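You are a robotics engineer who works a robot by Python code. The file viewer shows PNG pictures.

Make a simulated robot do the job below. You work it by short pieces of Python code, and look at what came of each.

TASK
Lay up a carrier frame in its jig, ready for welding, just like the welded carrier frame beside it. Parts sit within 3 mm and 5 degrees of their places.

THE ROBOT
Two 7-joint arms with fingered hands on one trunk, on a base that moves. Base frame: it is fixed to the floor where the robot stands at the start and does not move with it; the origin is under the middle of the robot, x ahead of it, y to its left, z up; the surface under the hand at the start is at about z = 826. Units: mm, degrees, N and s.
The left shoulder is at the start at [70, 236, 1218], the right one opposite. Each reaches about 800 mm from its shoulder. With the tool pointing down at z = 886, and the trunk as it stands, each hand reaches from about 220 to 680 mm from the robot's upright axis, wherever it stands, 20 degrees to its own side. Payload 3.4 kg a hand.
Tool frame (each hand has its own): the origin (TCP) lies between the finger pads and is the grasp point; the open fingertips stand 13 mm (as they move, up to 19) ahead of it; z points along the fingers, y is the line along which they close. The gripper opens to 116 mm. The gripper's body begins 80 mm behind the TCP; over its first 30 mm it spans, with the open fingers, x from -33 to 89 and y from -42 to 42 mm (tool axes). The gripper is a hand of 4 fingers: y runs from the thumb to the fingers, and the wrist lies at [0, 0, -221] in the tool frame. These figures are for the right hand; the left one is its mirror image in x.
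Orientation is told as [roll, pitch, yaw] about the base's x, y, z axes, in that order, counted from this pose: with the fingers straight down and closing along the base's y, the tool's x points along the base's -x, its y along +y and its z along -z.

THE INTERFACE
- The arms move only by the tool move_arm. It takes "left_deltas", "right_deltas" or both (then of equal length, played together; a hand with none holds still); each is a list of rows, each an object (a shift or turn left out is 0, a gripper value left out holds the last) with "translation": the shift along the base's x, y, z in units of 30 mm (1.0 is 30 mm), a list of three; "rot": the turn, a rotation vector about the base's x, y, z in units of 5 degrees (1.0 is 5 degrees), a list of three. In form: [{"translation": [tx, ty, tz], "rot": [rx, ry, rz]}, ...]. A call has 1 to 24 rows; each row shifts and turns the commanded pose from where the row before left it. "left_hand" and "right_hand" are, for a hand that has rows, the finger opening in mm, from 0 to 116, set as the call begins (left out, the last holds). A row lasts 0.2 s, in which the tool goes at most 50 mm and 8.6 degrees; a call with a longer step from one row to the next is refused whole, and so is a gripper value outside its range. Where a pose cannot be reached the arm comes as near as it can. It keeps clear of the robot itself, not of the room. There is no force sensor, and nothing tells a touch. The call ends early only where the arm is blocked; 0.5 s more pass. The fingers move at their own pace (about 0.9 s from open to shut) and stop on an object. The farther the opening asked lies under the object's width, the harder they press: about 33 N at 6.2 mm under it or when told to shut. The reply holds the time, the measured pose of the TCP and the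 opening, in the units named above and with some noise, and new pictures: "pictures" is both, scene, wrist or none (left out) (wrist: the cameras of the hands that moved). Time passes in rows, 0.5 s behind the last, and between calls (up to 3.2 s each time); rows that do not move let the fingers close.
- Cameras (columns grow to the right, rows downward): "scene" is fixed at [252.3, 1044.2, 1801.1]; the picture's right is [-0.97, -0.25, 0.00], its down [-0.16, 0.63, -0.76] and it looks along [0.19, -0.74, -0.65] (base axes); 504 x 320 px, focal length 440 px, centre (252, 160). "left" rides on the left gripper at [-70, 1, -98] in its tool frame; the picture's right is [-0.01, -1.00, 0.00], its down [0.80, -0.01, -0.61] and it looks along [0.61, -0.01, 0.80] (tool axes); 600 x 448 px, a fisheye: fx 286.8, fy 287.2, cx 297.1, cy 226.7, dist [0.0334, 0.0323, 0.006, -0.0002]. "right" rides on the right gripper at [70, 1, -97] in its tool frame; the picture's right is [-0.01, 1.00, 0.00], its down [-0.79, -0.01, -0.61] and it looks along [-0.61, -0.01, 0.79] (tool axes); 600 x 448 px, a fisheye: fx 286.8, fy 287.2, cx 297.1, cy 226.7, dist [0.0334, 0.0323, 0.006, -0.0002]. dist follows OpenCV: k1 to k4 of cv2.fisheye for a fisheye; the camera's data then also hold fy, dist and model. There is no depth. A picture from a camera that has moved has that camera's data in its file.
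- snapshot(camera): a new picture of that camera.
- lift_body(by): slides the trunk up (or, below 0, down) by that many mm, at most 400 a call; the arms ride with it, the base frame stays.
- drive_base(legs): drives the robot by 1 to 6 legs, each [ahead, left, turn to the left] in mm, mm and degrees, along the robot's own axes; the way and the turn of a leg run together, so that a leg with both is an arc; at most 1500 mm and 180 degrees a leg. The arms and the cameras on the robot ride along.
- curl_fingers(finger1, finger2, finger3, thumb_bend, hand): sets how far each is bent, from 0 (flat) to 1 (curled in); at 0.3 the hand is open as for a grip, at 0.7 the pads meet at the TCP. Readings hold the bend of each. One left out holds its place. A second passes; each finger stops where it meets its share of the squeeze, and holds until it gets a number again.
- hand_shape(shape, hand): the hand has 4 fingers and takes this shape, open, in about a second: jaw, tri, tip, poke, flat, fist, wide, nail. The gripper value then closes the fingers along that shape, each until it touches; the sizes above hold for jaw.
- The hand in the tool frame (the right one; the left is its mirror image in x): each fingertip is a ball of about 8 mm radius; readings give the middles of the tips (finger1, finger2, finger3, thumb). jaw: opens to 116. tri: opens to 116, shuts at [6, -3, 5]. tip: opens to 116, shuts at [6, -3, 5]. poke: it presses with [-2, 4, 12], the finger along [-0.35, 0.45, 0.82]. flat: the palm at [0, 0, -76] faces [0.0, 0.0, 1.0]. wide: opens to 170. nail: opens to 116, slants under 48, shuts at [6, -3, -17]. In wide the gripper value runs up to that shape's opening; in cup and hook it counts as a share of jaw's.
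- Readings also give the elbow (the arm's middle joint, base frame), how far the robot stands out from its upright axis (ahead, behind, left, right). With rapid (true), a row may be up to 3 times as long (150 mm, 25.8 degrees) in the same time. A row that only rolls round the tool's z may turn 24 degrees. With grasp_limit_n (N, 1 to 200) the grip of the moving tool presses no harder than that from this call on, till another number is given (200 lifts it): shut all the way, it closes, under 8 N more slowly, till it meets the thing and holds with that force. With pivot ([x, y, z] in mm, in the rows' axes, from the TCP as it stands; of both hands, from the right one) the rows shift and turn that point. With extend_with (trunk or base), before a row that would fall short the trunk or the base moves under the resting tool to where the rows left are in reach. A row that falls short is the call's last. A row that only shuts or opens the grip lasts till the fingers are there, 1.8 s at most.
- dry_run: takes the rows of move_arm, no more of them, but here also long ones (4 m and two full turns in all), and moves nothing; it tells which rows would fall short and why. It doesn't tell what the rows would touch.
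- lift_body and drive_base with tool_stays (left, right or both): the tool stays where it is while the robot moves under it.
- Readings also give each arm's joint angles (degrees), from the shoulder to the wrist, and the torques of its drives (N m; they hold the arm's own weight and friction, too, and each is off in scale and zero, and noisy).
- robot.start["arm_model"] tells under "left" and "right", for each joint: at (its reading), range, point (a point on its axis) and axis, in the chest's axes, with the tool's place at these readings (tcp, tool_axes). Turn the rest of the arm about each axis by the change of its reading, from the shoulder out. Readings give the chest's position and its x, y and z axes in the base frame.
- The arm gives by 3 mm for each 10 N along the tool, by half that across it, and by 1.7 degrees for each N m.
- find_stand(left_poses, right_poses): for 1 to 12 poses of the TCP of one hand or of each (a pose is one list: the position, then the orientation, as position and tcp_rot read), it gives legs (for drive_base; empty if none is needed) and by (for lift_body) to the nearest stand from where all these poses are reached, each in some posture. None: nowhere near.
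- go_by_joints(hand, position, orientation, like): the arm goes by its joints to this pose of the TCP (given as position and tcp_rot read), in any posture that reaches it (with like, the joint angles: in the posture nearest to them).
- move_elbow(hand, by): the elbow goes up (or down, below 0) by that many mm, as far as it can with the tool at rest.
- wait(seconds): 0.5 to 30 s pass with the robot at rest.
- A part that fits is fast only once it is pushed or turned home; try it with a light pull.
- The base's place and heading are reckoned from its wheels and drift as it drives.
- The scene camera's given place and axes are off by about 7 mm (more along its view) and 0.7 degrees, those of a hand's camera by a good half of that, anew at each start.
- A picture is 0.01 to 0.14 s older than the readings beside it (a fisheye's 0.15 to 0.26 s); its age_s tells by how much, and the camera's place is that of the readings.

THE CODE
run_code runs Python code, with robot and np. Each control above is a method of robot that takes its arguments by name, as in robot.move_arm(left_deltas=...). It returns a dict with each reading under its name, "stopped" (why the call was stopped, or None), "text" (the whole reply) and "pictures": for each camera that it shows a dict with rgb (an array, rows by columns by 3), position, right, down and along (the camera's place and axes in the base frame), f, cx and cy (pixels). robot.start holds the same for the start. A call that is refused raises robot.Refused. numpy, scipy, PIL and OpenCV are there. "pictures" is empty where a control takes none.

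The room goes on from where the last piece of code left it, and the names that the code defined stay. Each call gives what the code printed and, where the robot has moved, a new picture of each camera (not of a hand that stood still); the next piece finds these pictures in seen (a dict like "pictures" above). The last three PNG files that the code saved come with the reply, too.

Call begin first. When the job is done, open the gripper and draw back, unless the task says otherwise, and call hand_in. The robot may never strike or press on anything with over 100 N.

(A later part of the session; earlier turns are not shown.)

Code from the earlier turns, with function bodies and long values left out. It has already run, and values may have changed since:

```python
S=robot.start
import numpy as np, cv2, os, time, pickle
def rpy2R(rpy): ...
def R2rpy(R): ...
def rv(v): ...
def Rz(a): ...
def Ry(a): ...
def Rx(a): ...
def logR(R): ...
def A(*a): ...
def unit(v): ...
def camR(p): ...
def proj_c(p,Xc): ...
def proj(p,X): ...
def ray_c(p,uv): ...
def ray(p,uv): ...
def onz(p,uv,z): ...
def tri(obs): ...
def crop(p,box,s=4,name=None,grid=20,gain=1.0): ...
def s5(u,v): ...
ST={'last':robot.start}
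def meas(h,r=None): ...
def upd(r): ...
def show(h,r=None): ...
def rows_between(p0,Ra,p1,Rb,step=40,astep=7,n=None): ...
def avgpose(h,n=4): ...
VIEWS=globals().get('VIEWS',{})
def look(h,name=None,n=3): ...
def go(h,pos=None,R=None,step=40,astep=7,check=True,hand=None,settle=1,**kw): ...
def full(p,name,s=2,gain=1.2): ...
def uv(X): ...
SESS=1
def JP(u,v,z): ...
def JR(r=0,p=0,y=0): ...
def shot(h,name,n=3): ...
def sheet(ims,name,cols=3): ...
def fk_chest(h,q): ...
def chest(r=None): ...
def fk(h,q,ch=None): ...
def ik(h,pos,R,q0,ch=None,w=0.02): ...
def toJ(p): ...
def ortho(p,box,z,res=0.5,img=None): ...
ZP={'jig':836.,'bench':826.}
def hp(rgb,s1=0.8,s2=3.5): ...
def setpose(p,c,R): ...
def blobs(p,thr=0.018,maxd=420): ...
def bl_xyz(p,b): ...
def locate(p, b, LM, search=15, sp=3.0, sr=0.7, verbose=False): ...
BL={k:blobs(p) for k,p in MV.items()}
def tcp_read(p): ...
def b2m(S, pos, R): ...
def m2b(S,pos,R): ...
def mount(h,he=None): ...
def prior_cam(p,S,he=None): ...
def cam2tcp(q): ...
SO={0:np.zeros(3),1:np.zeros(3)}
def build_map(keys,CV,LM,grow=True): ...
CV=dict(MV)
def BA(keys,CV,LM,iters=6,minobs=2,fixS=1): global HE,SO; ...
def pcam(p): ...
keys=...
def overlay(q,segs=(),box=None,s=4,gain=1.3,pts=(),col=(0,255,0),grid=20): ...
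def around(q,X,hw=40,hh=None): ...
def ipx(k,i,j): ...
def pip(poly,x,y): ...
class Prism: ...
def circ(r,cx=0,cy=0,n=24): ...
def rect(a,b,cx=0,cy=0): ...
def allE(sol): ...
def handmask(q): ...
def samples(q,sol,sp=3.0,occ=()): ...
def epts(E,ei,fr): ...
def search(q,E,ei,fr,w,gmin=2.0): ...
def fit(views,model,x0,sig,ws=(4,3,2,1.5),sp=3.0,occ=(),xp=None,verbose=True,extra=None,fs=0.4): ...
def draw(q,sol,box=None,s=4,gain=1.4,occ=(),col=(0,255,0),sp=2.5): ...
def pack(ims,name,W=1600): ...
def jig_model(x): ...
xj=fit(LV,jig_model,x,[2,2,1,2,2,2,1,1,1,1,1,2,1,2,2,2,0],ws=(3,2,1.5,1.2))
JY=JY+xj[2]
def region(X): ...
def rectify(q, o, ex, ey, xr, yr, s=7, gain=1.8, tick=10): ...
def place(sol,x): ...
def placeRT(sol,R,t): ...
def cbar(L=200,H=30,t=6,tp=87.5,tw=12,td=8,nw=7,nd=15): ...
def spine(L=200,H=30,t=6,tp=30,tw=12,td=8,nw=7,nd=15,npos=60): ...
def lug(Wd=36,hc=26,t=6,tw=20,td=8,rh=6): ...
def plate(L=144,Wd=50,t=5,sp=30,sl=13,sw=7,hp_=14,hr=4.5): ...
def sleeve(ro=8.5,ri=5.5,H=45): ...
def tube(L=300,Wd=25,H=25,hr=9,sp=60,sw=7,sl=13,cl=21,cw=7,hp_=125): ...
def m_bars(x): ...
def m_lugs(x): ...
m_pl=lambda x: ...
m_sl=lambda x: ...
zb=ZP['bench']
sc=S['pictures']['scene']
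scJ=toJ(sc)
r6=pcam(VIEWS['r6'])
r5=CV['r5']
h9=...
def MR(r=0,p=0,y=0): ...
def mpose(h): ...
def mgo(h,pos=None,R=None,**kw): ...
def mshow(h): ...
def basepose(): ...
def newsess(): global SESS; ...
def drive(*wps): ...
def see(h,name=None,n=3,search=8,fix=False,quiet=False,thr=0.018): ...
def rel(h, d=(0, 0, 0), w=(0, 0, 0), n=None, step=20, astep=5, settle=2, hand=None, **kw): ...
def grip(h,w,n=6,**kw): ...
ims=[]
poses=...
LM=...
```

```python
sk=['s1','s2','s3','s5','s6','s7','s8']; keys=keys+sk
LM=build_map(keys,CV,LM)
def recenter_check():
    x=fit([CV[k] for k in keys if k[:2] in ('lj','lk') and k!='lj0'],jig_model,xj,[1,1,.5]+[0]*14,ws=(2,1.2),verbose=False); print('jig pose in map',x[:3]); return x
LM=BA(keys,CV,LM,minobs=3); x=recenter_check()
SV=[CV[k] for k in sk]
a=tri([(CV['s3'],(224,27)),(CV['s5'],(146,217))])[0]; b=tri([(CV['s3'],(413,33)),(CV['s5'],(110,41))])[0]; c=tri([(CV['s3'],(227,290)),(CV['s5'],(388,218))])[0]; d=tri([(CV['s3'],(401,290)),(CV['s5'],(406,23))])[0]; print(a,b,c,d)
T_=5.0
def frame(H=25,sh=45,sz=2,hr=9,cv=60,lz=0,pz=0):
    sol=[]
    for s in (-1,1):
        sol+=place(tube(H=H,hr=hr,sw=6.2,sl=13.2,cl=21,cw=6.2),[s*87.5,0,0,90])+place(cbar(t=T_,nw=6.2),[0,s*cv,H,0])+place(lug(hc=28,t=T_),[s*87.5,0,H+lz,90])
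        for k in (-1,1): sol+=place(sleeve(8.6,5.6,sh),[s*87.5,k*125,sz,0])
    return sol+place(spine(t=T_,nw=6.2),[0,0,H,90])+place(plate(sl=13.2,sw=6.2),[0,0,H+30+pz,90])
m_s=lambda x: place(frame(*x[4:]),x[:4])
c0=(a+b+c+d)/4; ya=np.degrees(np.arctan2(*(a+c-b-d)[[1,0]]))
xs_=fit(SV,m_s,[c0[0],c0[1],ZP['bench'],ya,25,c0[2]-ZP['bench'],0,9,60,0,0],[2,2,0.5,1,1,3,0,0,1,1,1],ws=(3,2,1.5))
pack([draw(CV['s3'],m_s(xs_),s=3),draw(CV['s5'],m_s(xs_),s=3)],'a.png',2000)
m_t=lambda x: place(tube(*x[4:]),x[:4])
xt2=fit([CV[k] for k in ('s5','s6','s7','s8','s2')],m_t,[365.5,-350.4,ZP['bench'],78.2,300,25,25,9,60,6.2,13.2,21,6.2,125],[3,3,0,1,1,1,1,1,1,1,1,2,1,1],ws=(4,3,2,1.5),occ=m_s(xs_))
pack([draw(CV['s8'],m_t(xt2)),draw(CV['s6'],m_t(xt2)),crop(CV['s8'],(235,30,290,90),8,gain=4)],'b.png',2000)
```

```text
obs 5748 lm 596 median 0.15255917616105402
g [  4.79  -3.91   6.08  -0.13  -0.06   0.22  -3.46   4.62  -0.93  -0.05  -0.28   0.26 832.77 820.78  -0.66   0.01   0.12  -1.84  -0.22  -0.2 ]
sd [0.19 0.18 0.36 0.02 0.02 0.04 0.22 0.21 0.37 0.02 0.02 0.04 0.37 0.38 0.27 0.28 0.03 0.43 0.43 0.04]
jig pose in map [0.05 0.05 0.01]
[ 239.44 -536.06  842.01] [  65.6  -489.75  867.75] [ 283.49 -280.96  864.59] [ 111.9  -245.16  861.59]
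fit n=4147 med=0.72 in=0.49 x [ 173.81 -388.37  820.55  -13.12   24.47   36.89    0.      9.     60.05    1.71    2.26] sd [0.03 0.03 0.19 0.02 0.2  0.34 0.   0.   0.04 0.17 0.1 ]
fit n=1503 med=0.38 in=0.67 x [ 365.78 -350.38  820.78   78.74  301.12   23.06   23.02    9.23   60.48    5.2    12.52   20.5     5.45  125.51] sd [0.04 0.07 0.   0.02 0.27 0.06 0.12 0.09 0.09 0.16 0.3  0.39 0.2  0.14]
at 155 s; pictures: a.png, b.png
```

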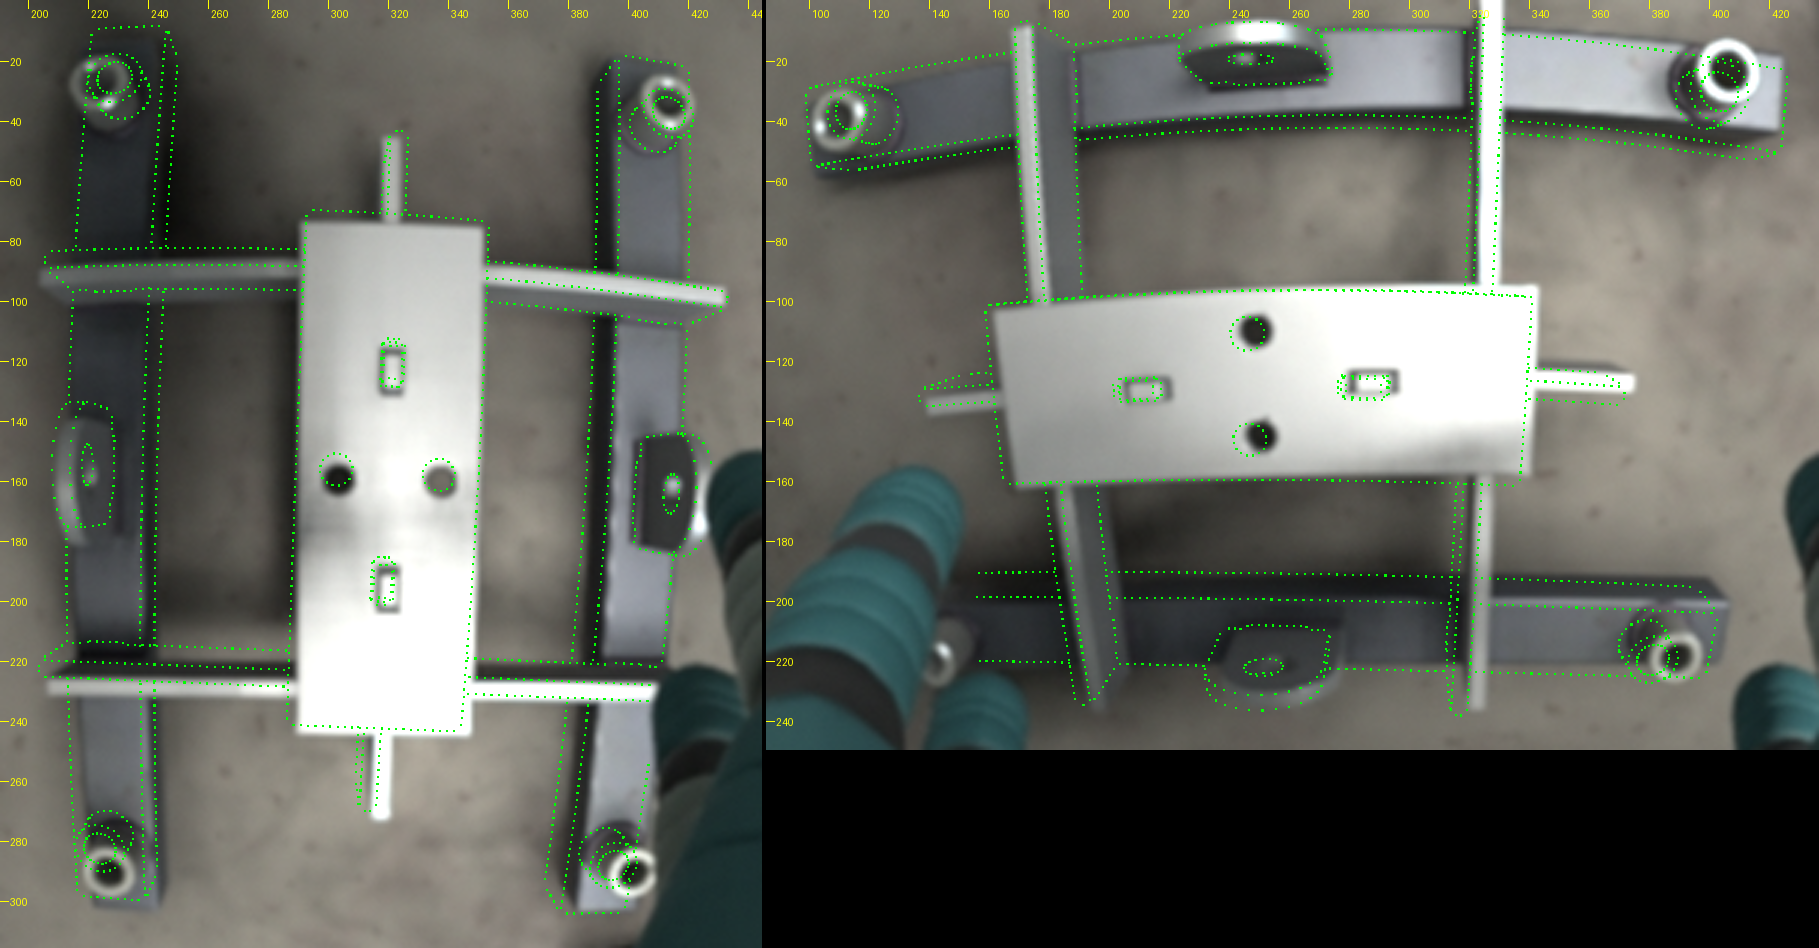

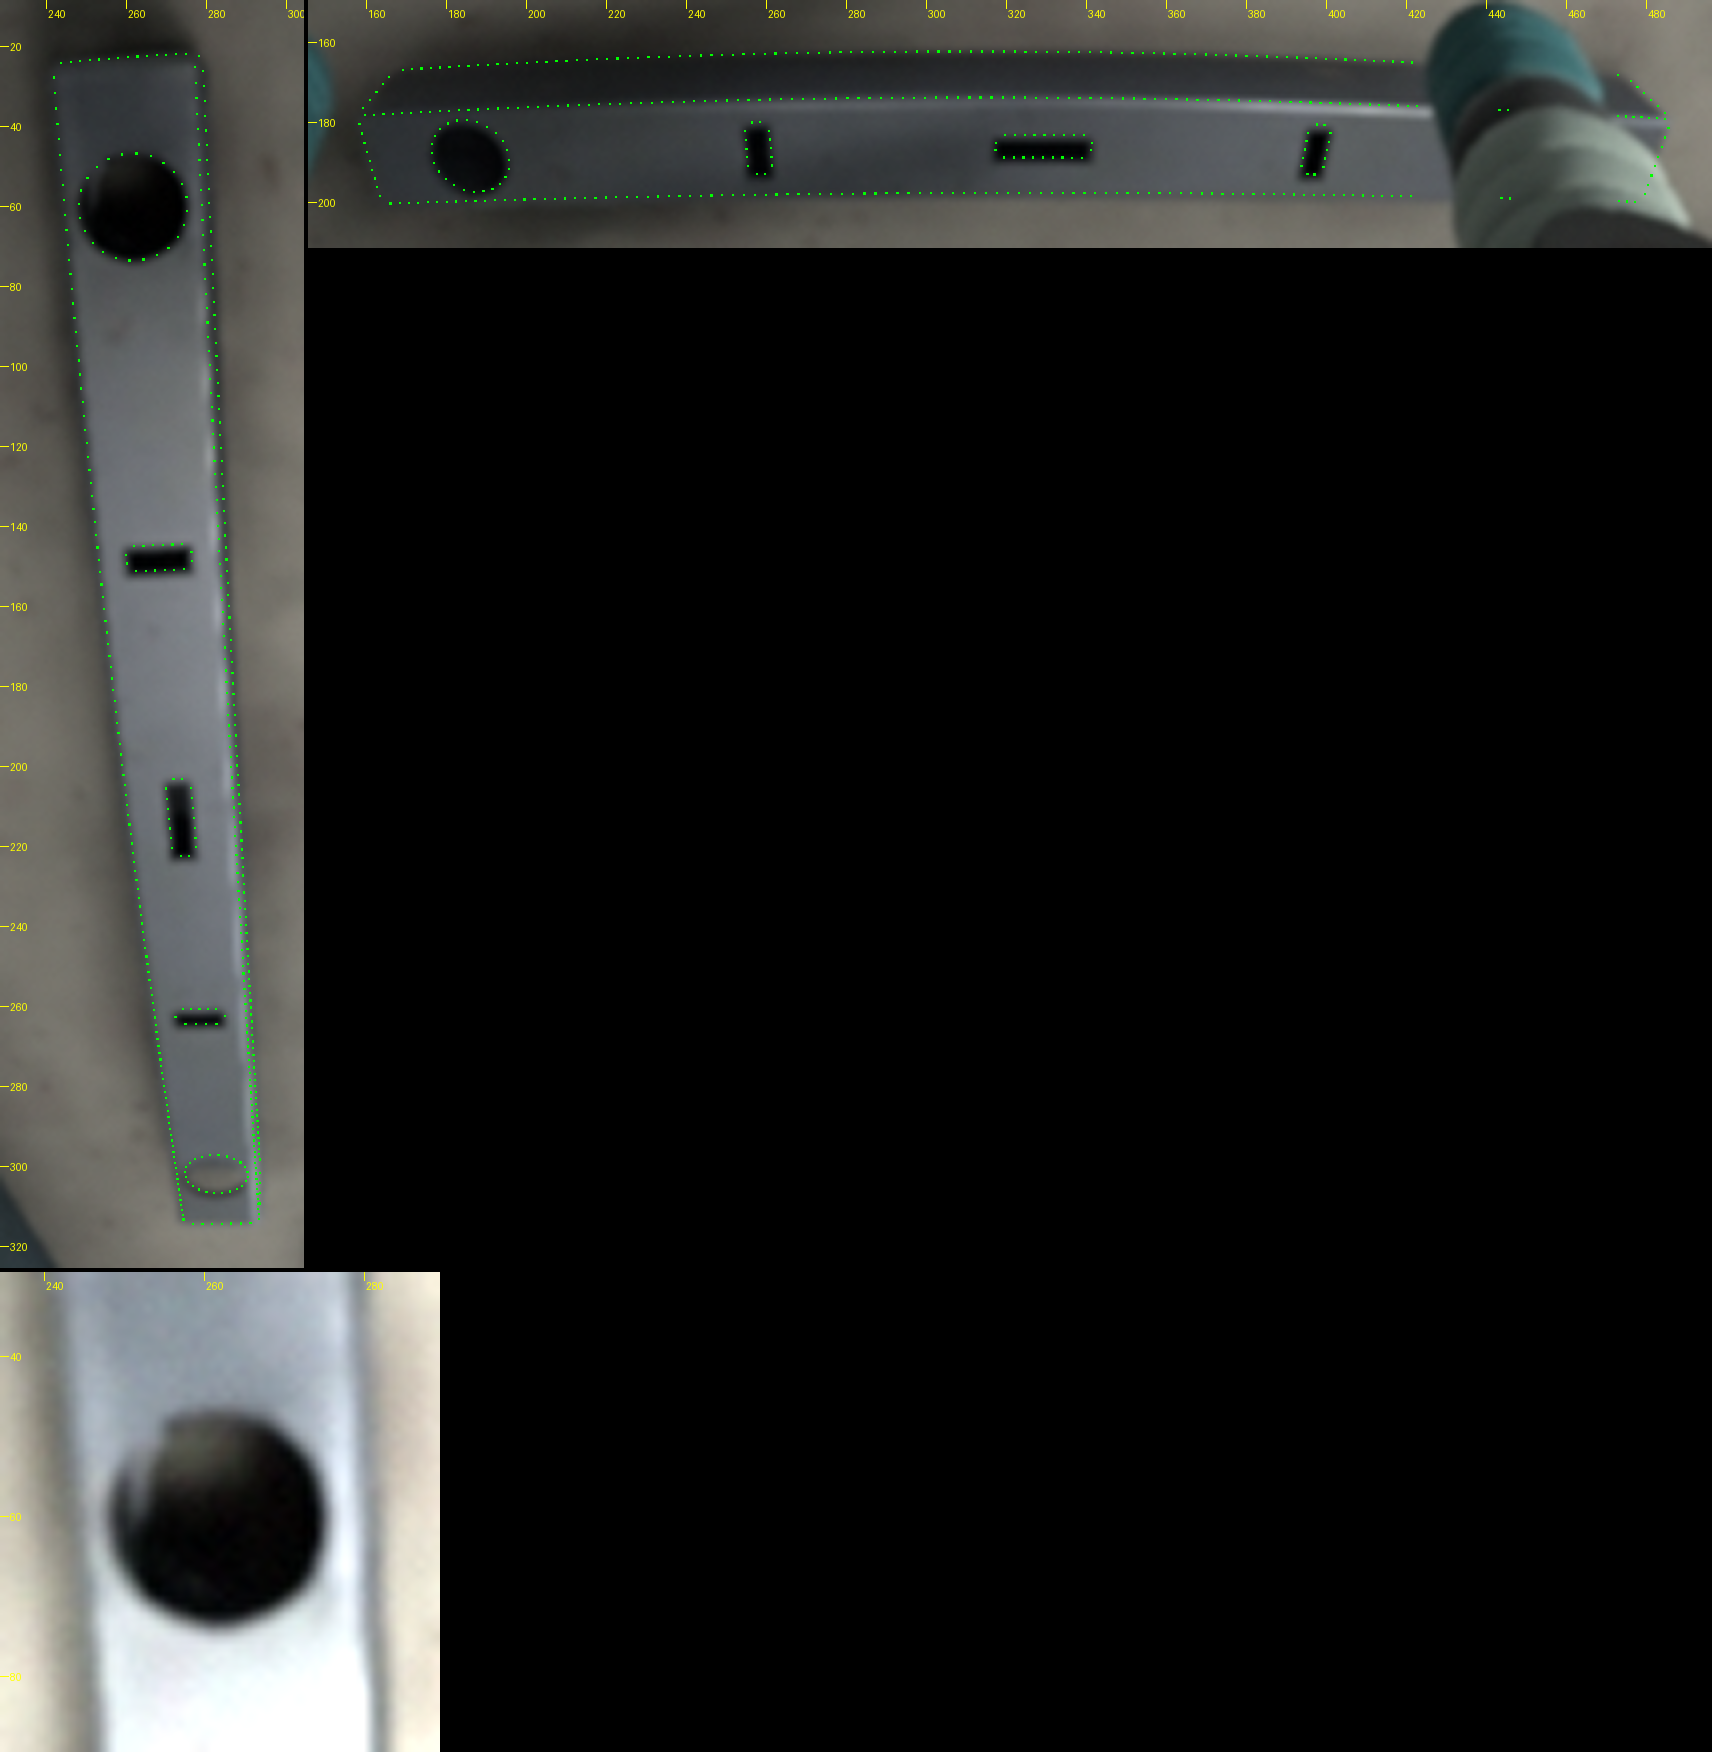

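```python
h10=r'''
RX=np.array([[0,0,1],[1,0,0],[0,1,0.]])  # prism local x->y, y->z, z->x
def tube(L=300,Wd=25,H=25,hr=9.2,sp=60,sw=6.2,sl=13.2,cl=21.2,cw=6.2,hp_=125,rc=2.5):
    P=[]
    for cx,cy,a0 in [(Wd/2-rc,rc,-90),(Wd/2-rc,H-rc,0),(-Wd/2+rc,H-rc,90),(-Wd/2+rc,rc,180)]:
        for a in np.radians(a0+np.arange(5)*22.5): P.append((cx+rc*np.cos(a),cy+rc*np.sin(a)))
    top=Prism(rect(L,Wd-2*rc),H-0.1,H,holes=[circ(hr,hp_),circ(hr,-hp_),rect(sw,sl,sp),rect(sw,sl,-sp),rect(cl,cw)],skip=[('z0',True),('side',True),('z0',False),('z1',False),('side',False)])
    return [Prism(P,-L/2,L/2,RX),top]
'''
open('h10.py','w').write(h10); exec(h10)
xs_=fit(SV,m_s,[174.5,-385.4,ZP['bench'],-11.8,25,44,0,9.2,60,0,0],[2,2,0.5,1,1,3,0,0,1,1,1],ws=(4,3,2,1.5))
xt2=fit([CV[k] for k in ('s5','s6','s7','s8','s2')],m_t,[365.5,-350.4,ZP['bench'],78.7,300,25,25,9,60,6.2,13.2,21,6.2,125,2.5],[3,3,0,1,1,1,1,1,1,1,1,2,1,1,1],ws=(3,2,1.5),occ=m_s(xs_))
pack([draw(CV['s3'],m_s(xs_),s=3),draw(CV['s5'],m_s(xs_),s=3),draw(CV['s6'],m_t(xt2))],'a.png',2000)
```

```text
fit n=5907 med=0.34 in=0.78 x [ 173.78 -385.95  820.79  -11.39   25.01   44.37    0.      9.2    59.9     0.18    0.39] sd [0.02 0.02 0.11 0.01 0.12 0.18 0.   0.   0.02 0.12 0.07]
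fit n=1129 med=0.28 in=0.78 x [ 365.11 -350.91  820.78   78.71  299.45   23.69   26.4     9.07   59.6     5.04   12.31   20.12    4.99  124.99    2.31] sd [0.04 0.07 0.   0.02 0.31 0.11 0.15 0.1  0.1  0.17 0.3  0.34 0.19 0.15 0.2 ]
at 155 s; pictures: a.png
```

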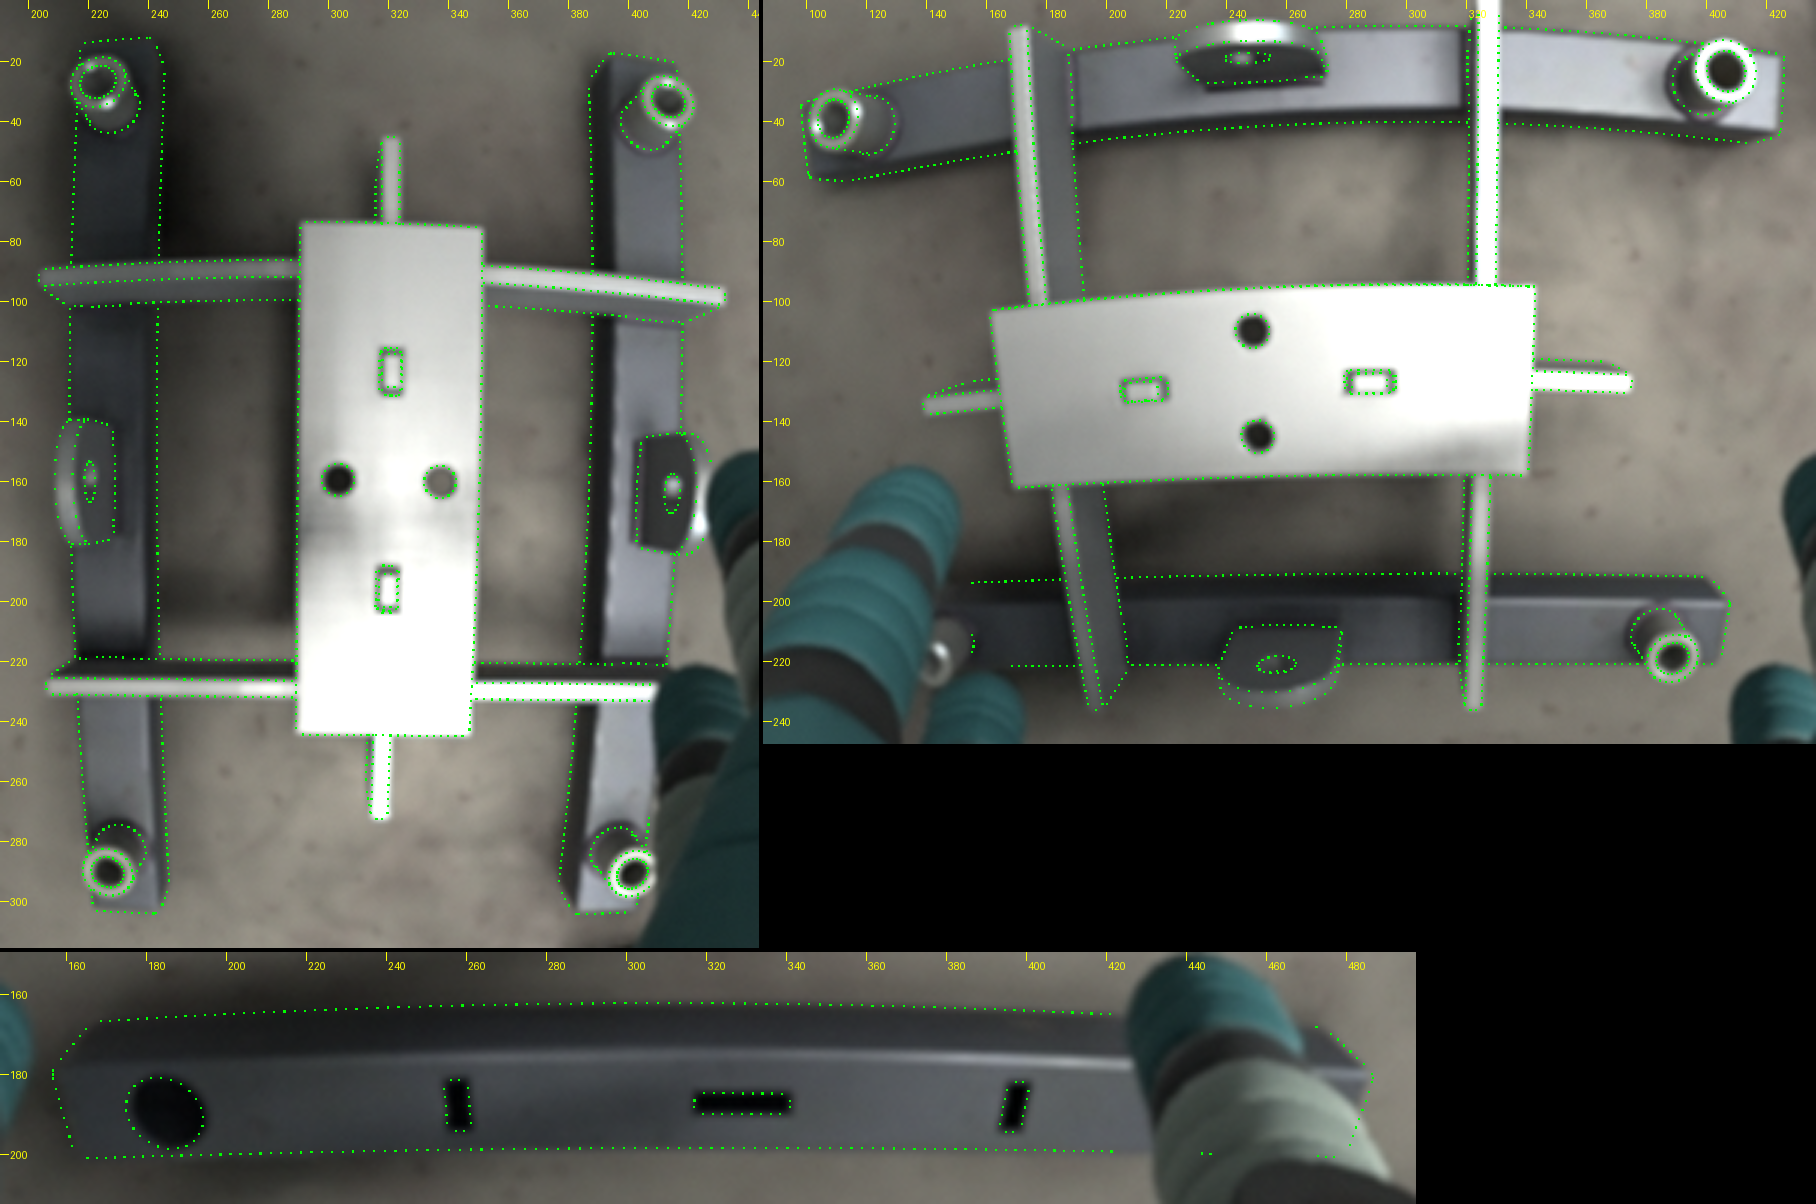

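```python
T2=A(365.2,-350.7,820.8); Y2=78.7
mgo('right',T2+A(0,0,110),MR(0,0,Y2),settle=3)
ims=[]
for w in (90,70,50,40,25,5,50):
    grip('right',w,n=5)
    if w in (50,25,5): ims.append(look('right')['rgb']*1.4); sc=look('scene'); ims.append(np.array(crop(sc,(135,20,195,90),6,None,0,1.4)))
pack(ims[:6],'a.png',2000)
```

```text
grip right 90.1 [[18.6, 53.1, 5.5], [-18.3, 52.5, 4.7], [-18.6, -52.8, 5.4], [19.7, -53.7, 4.7]]
  grip right 69.2 [[18.6, 43.6, 5.0], [-19.3, 43.0, 5.5], [-19.3, -43.0, 4.9], [18.9, -42.9, 4.8]]
  grip right 49.9 [[19.1, 33.3, 5.2], [-19.3, 33.2, 4.9], [-19.0, -33.0, 5.7], [19.4, -32.7, 4.7]]
  grip right 38.6 [[19.9, 28.3, 3.5], [-19.2, 26.7, 3.1], [-19.4, -27.0, 3.4], [18.9, -27.3, 5.8]]
  grip right 25.3 [[19.0, 21.1, 5.2], [-19.0, 19.7, 4.9], [-18.5, -20.2, 3.9], [19.5, -20.8, 4.7]]
  grip right 5.4 [[19.3, 9.7, 4.9], [-19.0, 10.0, 4.4], [-18.8, -10.3, 5.3], [18.8, -11.3, 3.2]]
  grip right 49.7 [[18.9, 32.7, 4.5], [-19.5, 32.4, 4.9], [-19.2, -32.9, 4.6], [18.8, -32.8, 4.4]]
at 168 s; pictures: scene, right, a.png
```

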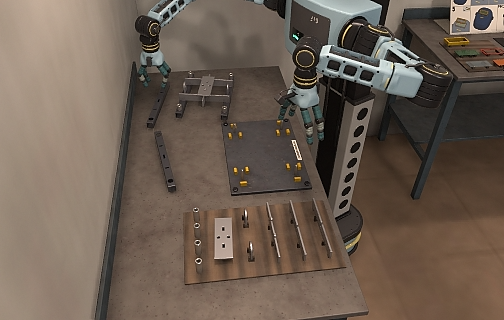

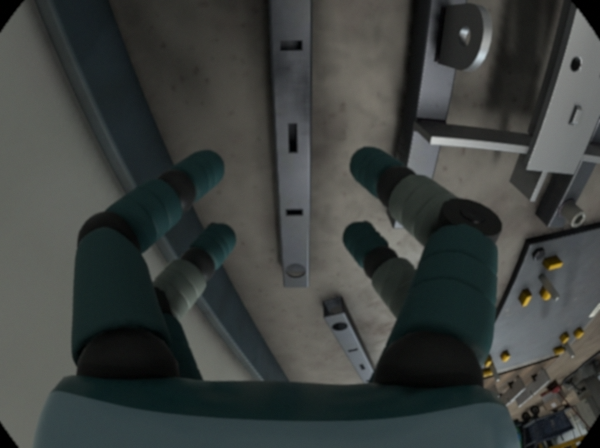

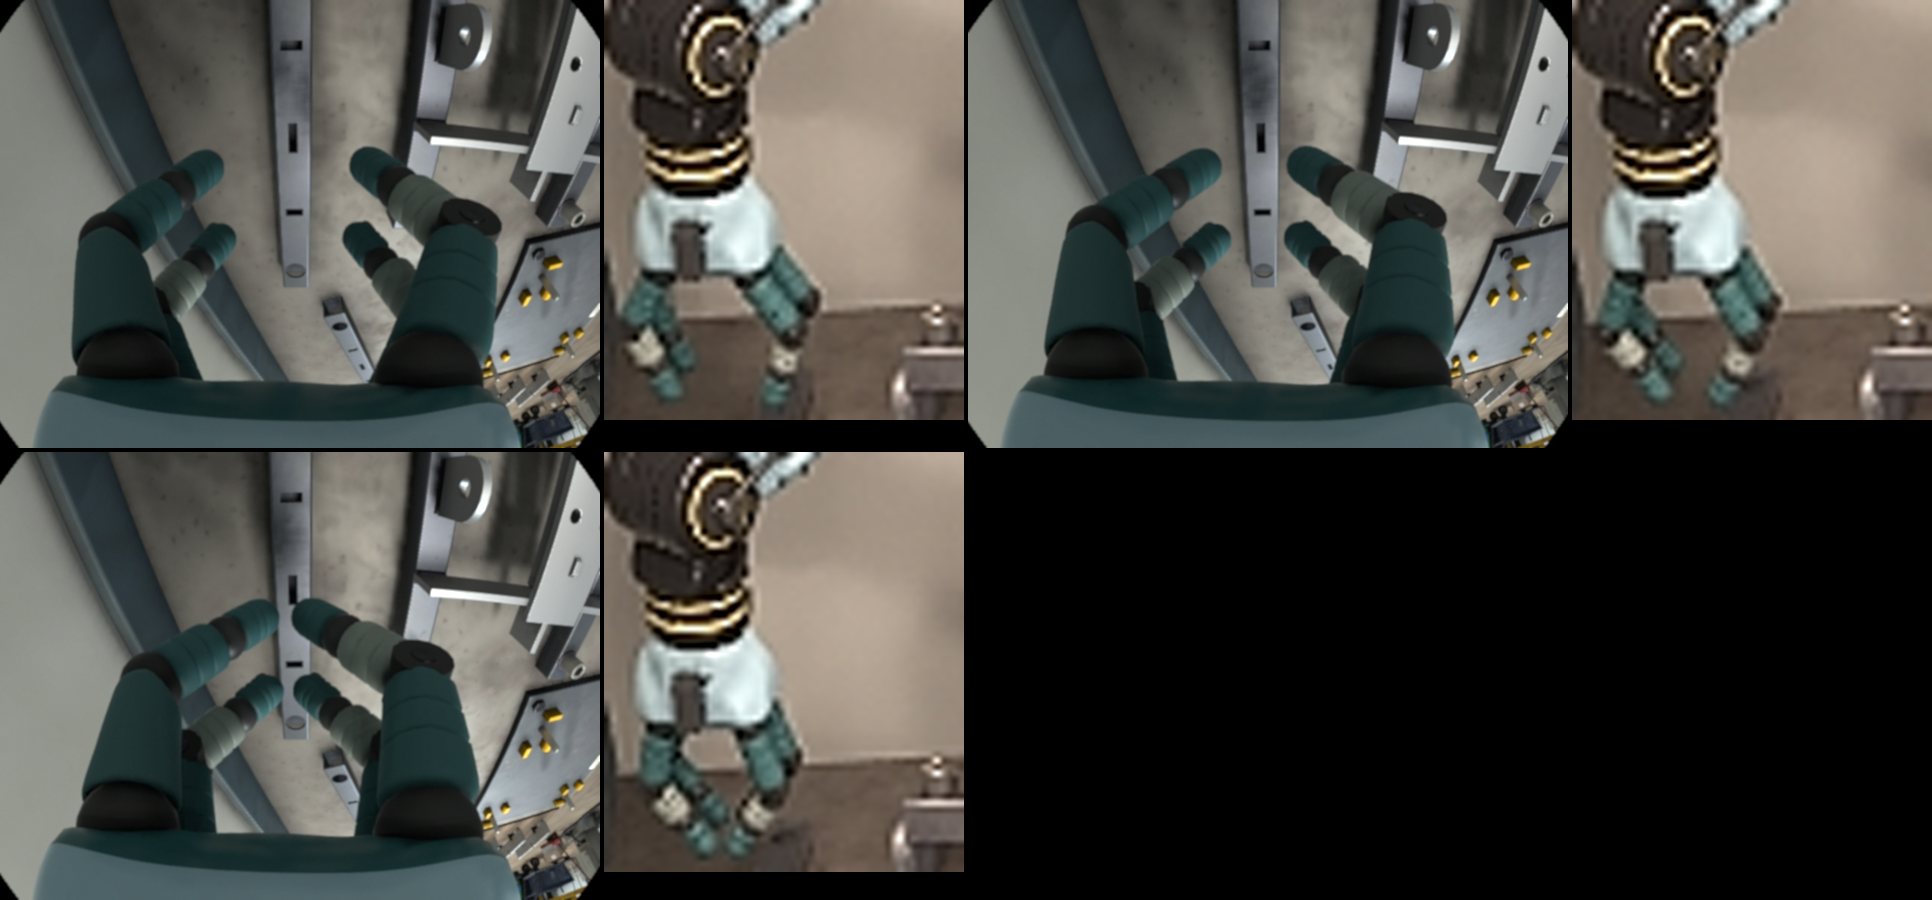

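```python
def servo(h,pos,R,tol=0.5,atol=0.25,it=4,gain=1.0,**kw):
    for i in range(it+1):
        q=see(h,n=2,quiet=True,**kw); d=A(*pos)-q['T']; w=logR(R@q['TR'].T); print('  servo',q['nm'],'err',d,w)
        if (abs(d).max()<tol and abs(w).max()<atol) or i==it: break
        rel(h,d*gain,w*gain,settle=3)
    return q
grip('right',42,n=3)
mgo('right',T2+A(0,0,60),MR(0,0,Y2),step=15,settle=3)
q=servo('right',T2+A(0,0,60),MR(0,0,Y2))
x=fit([q],m_t,np.r_[T2,Y2,300,25,25,9.2,60,6.2,13.2,21.2,6.2,125,2.5],[2,2,0,1]+[0]*11,ws=(3,2,1.5))
pack([draw(q,m_t(x)+m_s(xs_),box=(0,0,600,400),s=2.5)],'a.png')
```

```text
grip right 39.8 [[19.2, 27.7, 5.0], [-19.1, 28.3, 5.1], [-19.0, -28.5, 5.1], [19.3, -29.0, 4.8]]
  servo 23 err [ 0.28  1.08 -1.42] [ 0.02 -0.32 -0.1 ]
  servo 20 err [ 0.11 -0.35  0.22] [ 0.05 -0.25 -0.08]
fit n=2 med=0.25 in=1.00 x [ 366.31 -350.93  820.8    78.43  300.     25.     25.      9.2    60.      6.2    13.2    21.2     6.2   125.      2.5 ] sd [0.63 1.96 0.   0.68 0.   0.   0.   0.   0.   0.   0.   0.   0.   0.   0.  ]
at 172 s; pictures: scene, right, a.png
```

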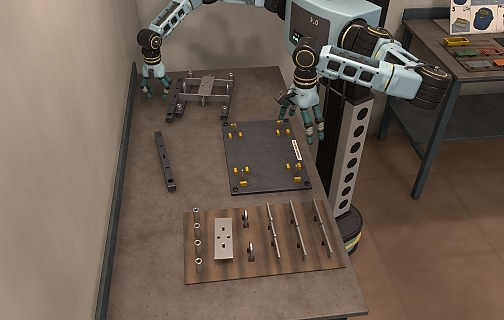

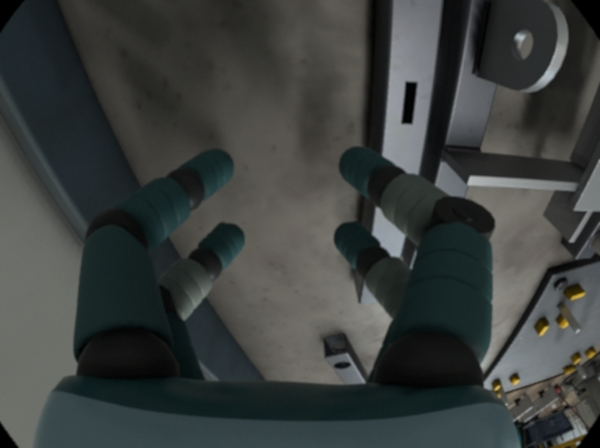

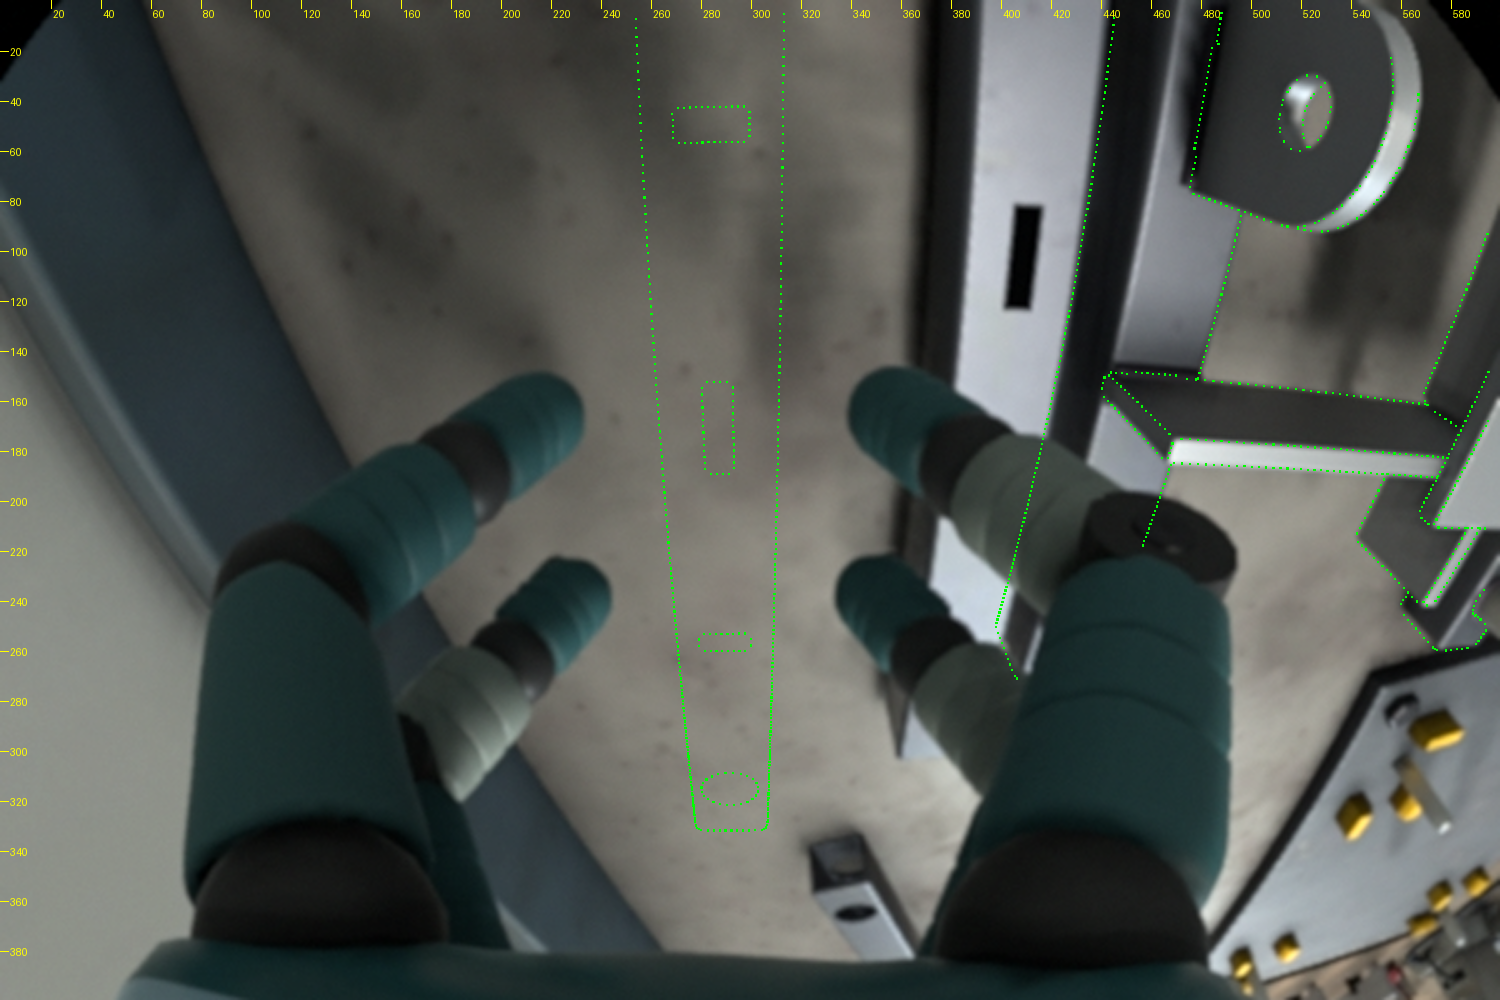

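```python
sc_a=look('scene',n=4)
mgo('right',T2+A(0,0,120),MR(0,0,Y2),step=15,settle=3); grip('right',100,n=3)
qa=see('right','u0')
mgo('right',(315,-420,960),MR(0,10,Y2),settle=3); qb=see('right','u1')
sc=look('scene',n=4)
pack([crop(S['pictures']['scene'],(130,55,250,140),6,None,0,1.4),crop(sc,(130,55,250,140),6,None,0,1.4),draw(qa,m_s(xs_),box=(150,0,600,380),s=2),draw(qb,m_s(xs_),box=(150,0,600,380),s=2)],'a.png',1900)
```

```text
grip right 100.8 [[18.9, 58.5, 4.8], [-18.7, 58.3, 5.2], [-19.2, -57.8, 5.3], [19.1, -58.6, 4.7]]
  see right u0 m 30/138 rms 0.28 tcp [ 362.91 -350.89  941.11] [-0.34  0.06 78.72] d [-0.2 -0.8 -0.4] sd [0.41 0.32 0.25]
  see right u1 m 55/228 rms 0.22 tcp [ 314.71 -421.27  960.59] [-0.51  9.41 78.8 ] d [-1.  -0.7 -0.4] sd [0.23 0.23 0.17]
at 176 s; pictures: scene, right, a.png
```

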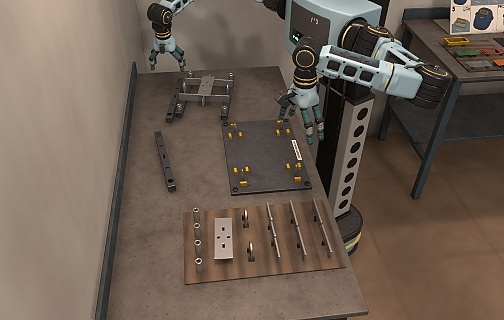

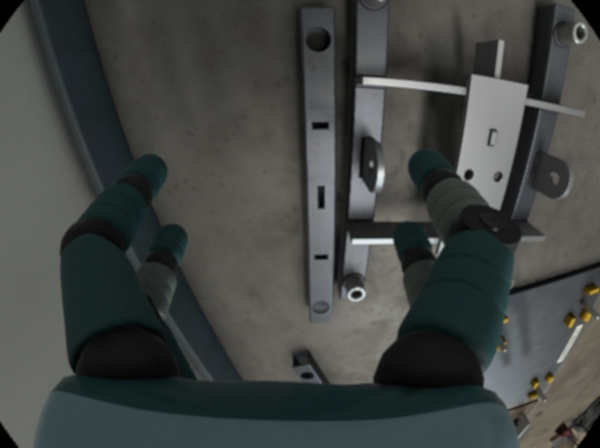

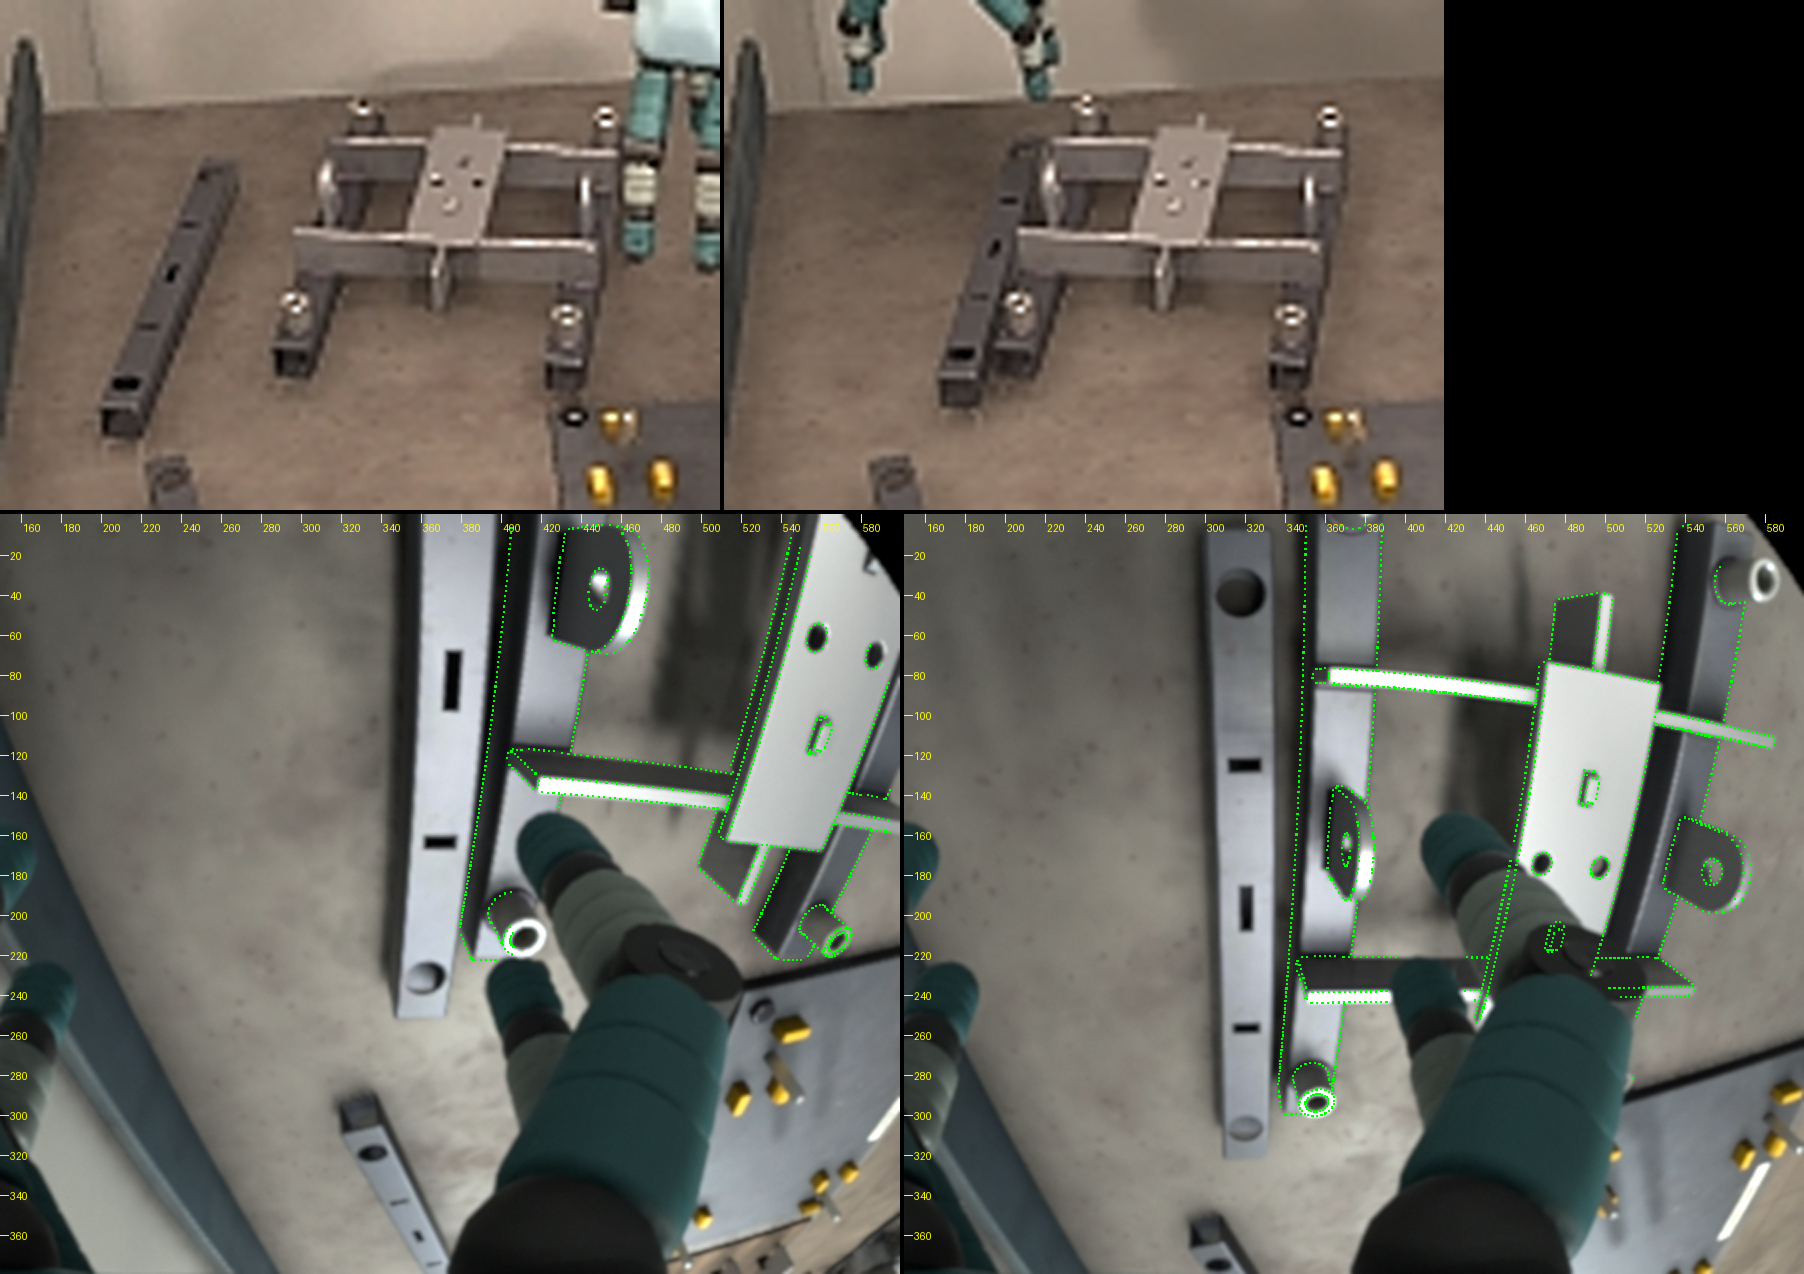

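```python
a=onz(qb,(317.5,39),845.8); b=onz(qb,(320.5,306),845.8); c0=(a+b)/2; print(a,b)
TP=[300,25,25,9.2,60,6.2,13.2,21.2,6.2,125,2.5]
xt2=fit([qa,qb],m_t,np.r_[c0[:2],820.8,np.degrees(np.arctan2(*(b-a)[[1,0]])),TP],[3,3,0,1]+[0]*11,ws=(4,3,2,1.5),occ=m_s(xs_))
print('in sample frame',Rz(-xs_[3])@(xt2[:3]-xs_[:3]),xt2[3]-90-xs_[3], 'moved by',xt2[:3]-T2)
pack([draw(qb,m_t(xt2)+m_s(xs_),box=(270,0,420,340),s=4),draw(qa,m_t(xt2)+m_s(xs_),box=(320,0,480,280),s=4)],'a.png')
```

```text
[ 280.68 -499.27  845.8 ] [ 321.61 -253.96  845.8 ]
fit n=410 med=0.41 in=0.73 x [ 301.63 -376.2   820.8    80.51  300.     25.     25.      9.2    60.      6.2    13.2    21.2     6.2   125.      2.5 ] sd [0.04 0.1  0.   0.03 0.   0.   0.   0.   0.   0.   0.   0.   0.   0.   0.  ]
in sample frame [123.41  34.82   0.01] 1.9045600041103512 moved by [-63.57 -25.5    0.  ]
at 176 s; pictures: a.png
```

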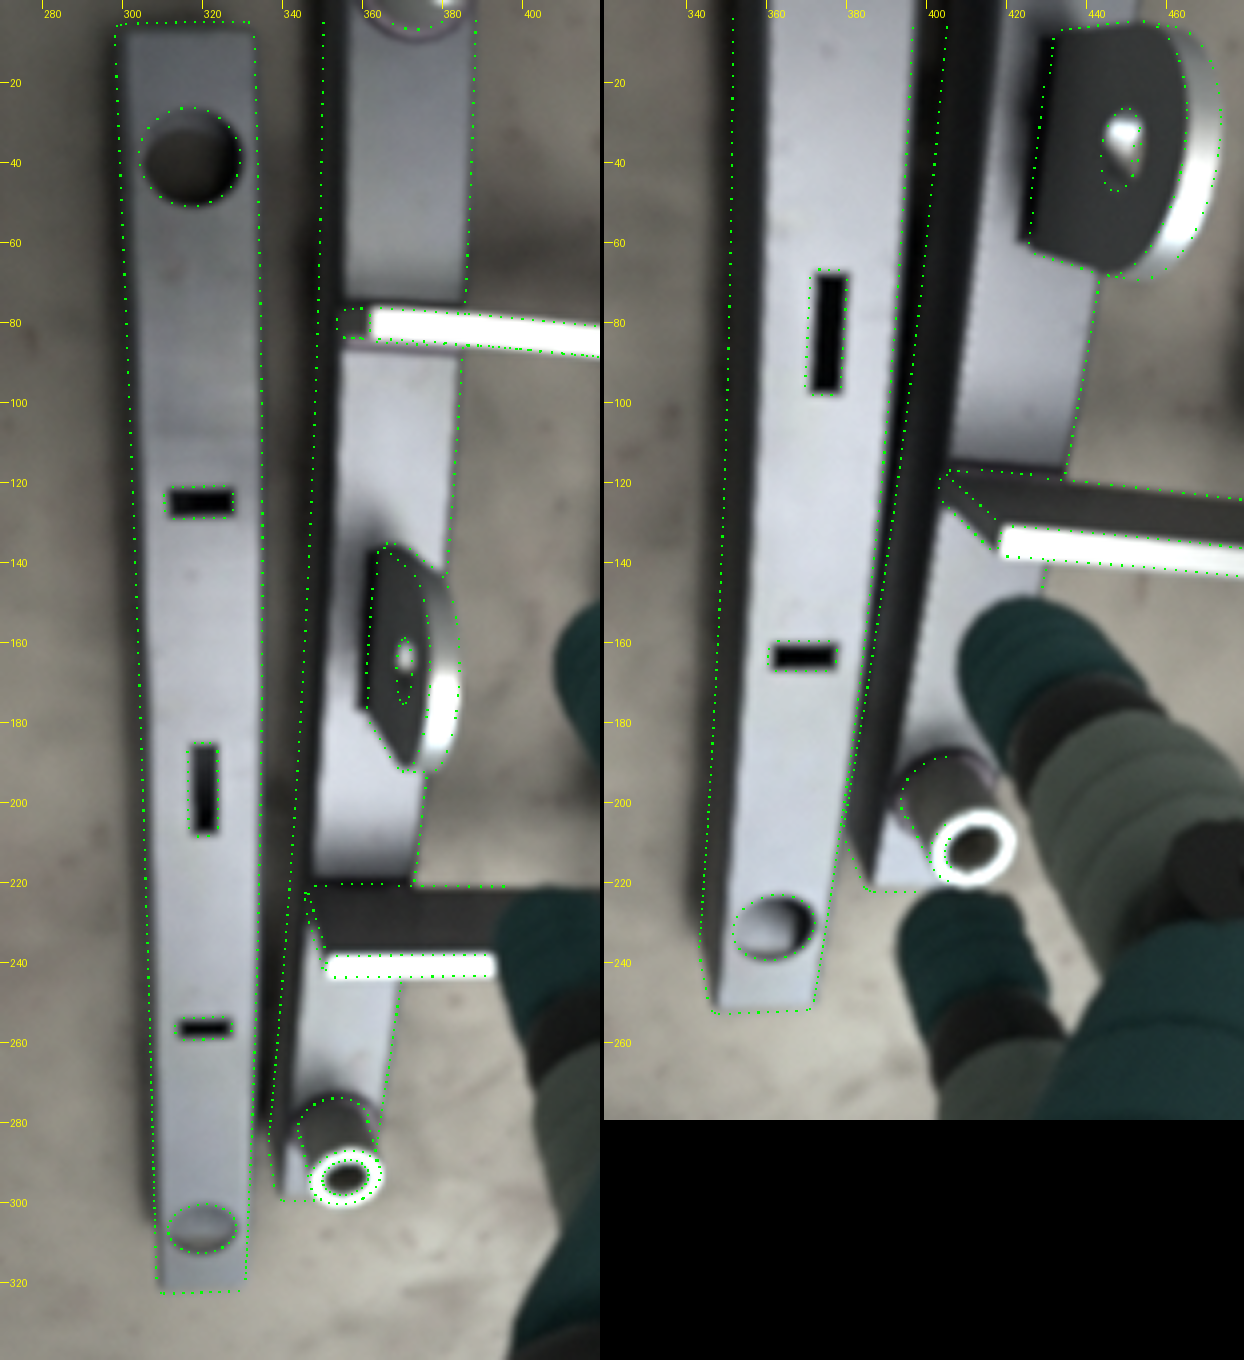

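```python
mgo('right',(300,-380,1030),MR(0,0,80))
drive((-280,60,25)); mshow('right')
T1=A(339,-1.6,820.8); Y1=100.1
mgo('right',(260,-40,990),MR(0,5,100),settle=3); qa=see('right','u2',search=20,fix=True); LM=build_map(['u2'],CV,LM)
mgo('right',(339,-60,960),MR(0,5,100),settle=3); qb=see('right','u3'); LM=build_map(['u3'],CV,LM)
xt1=fit([qa,qb],m_t,np.r_[T1,Y1,TP],[3,3,0,1]+[0]*11,ws=(4,3,2,1.5))
pack([draw(qa,m_t(xt1),s=3),draw(qb,m_t(xt1),s=3)],'a.png'); mshow('right')
```

```text
base [-282.22   59.8    25.69]
right t 180.8 map [ 287.4  -96.9 1029.8] [ 0.2  0.  79.9] w 100.8 q [114.5, 75.6, -112.8, 103.2, -84.0, 89.6, 62.0]
  session [ 0.13 -1.73 -0.29]
  see right u2 m 121/218 rms 0.27 tcp [261.35 -43.96 988.89] [ 0.03  5.22 99.87] d [ 1.6 -1.7  0.5] sd [0.29 0.24 0.2 ]
  see right u3 m 103/198 rms 0.26 tcp [335.9  -59.13 960.98] [  0.14   5.07 100.12] d [-0.5  1.3 -0.5] sd [0.19 0.17 0.12]
fit n=585 med=0.39 in=0.74 x [338.76  -1.34 820.8   99.91 300.    25.    25.     9.2   60.     6.2   13.2   21.2    6.2  125.     2.5 ] sd [0.05 0.08 0.   0.03 0.   0.   0.   0.   0.   0.   0.   0.   0.   0.   0.  ]
right t 183.3 map [336.8 -60.9 961.9] [ -0.1   5.  100. ] w 100.8 q [102.2, 59.2, -114.1, 87.7, -87.0, 80.1, 42.5]
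at 183 s; pictures: scene, right, left, a.png
```

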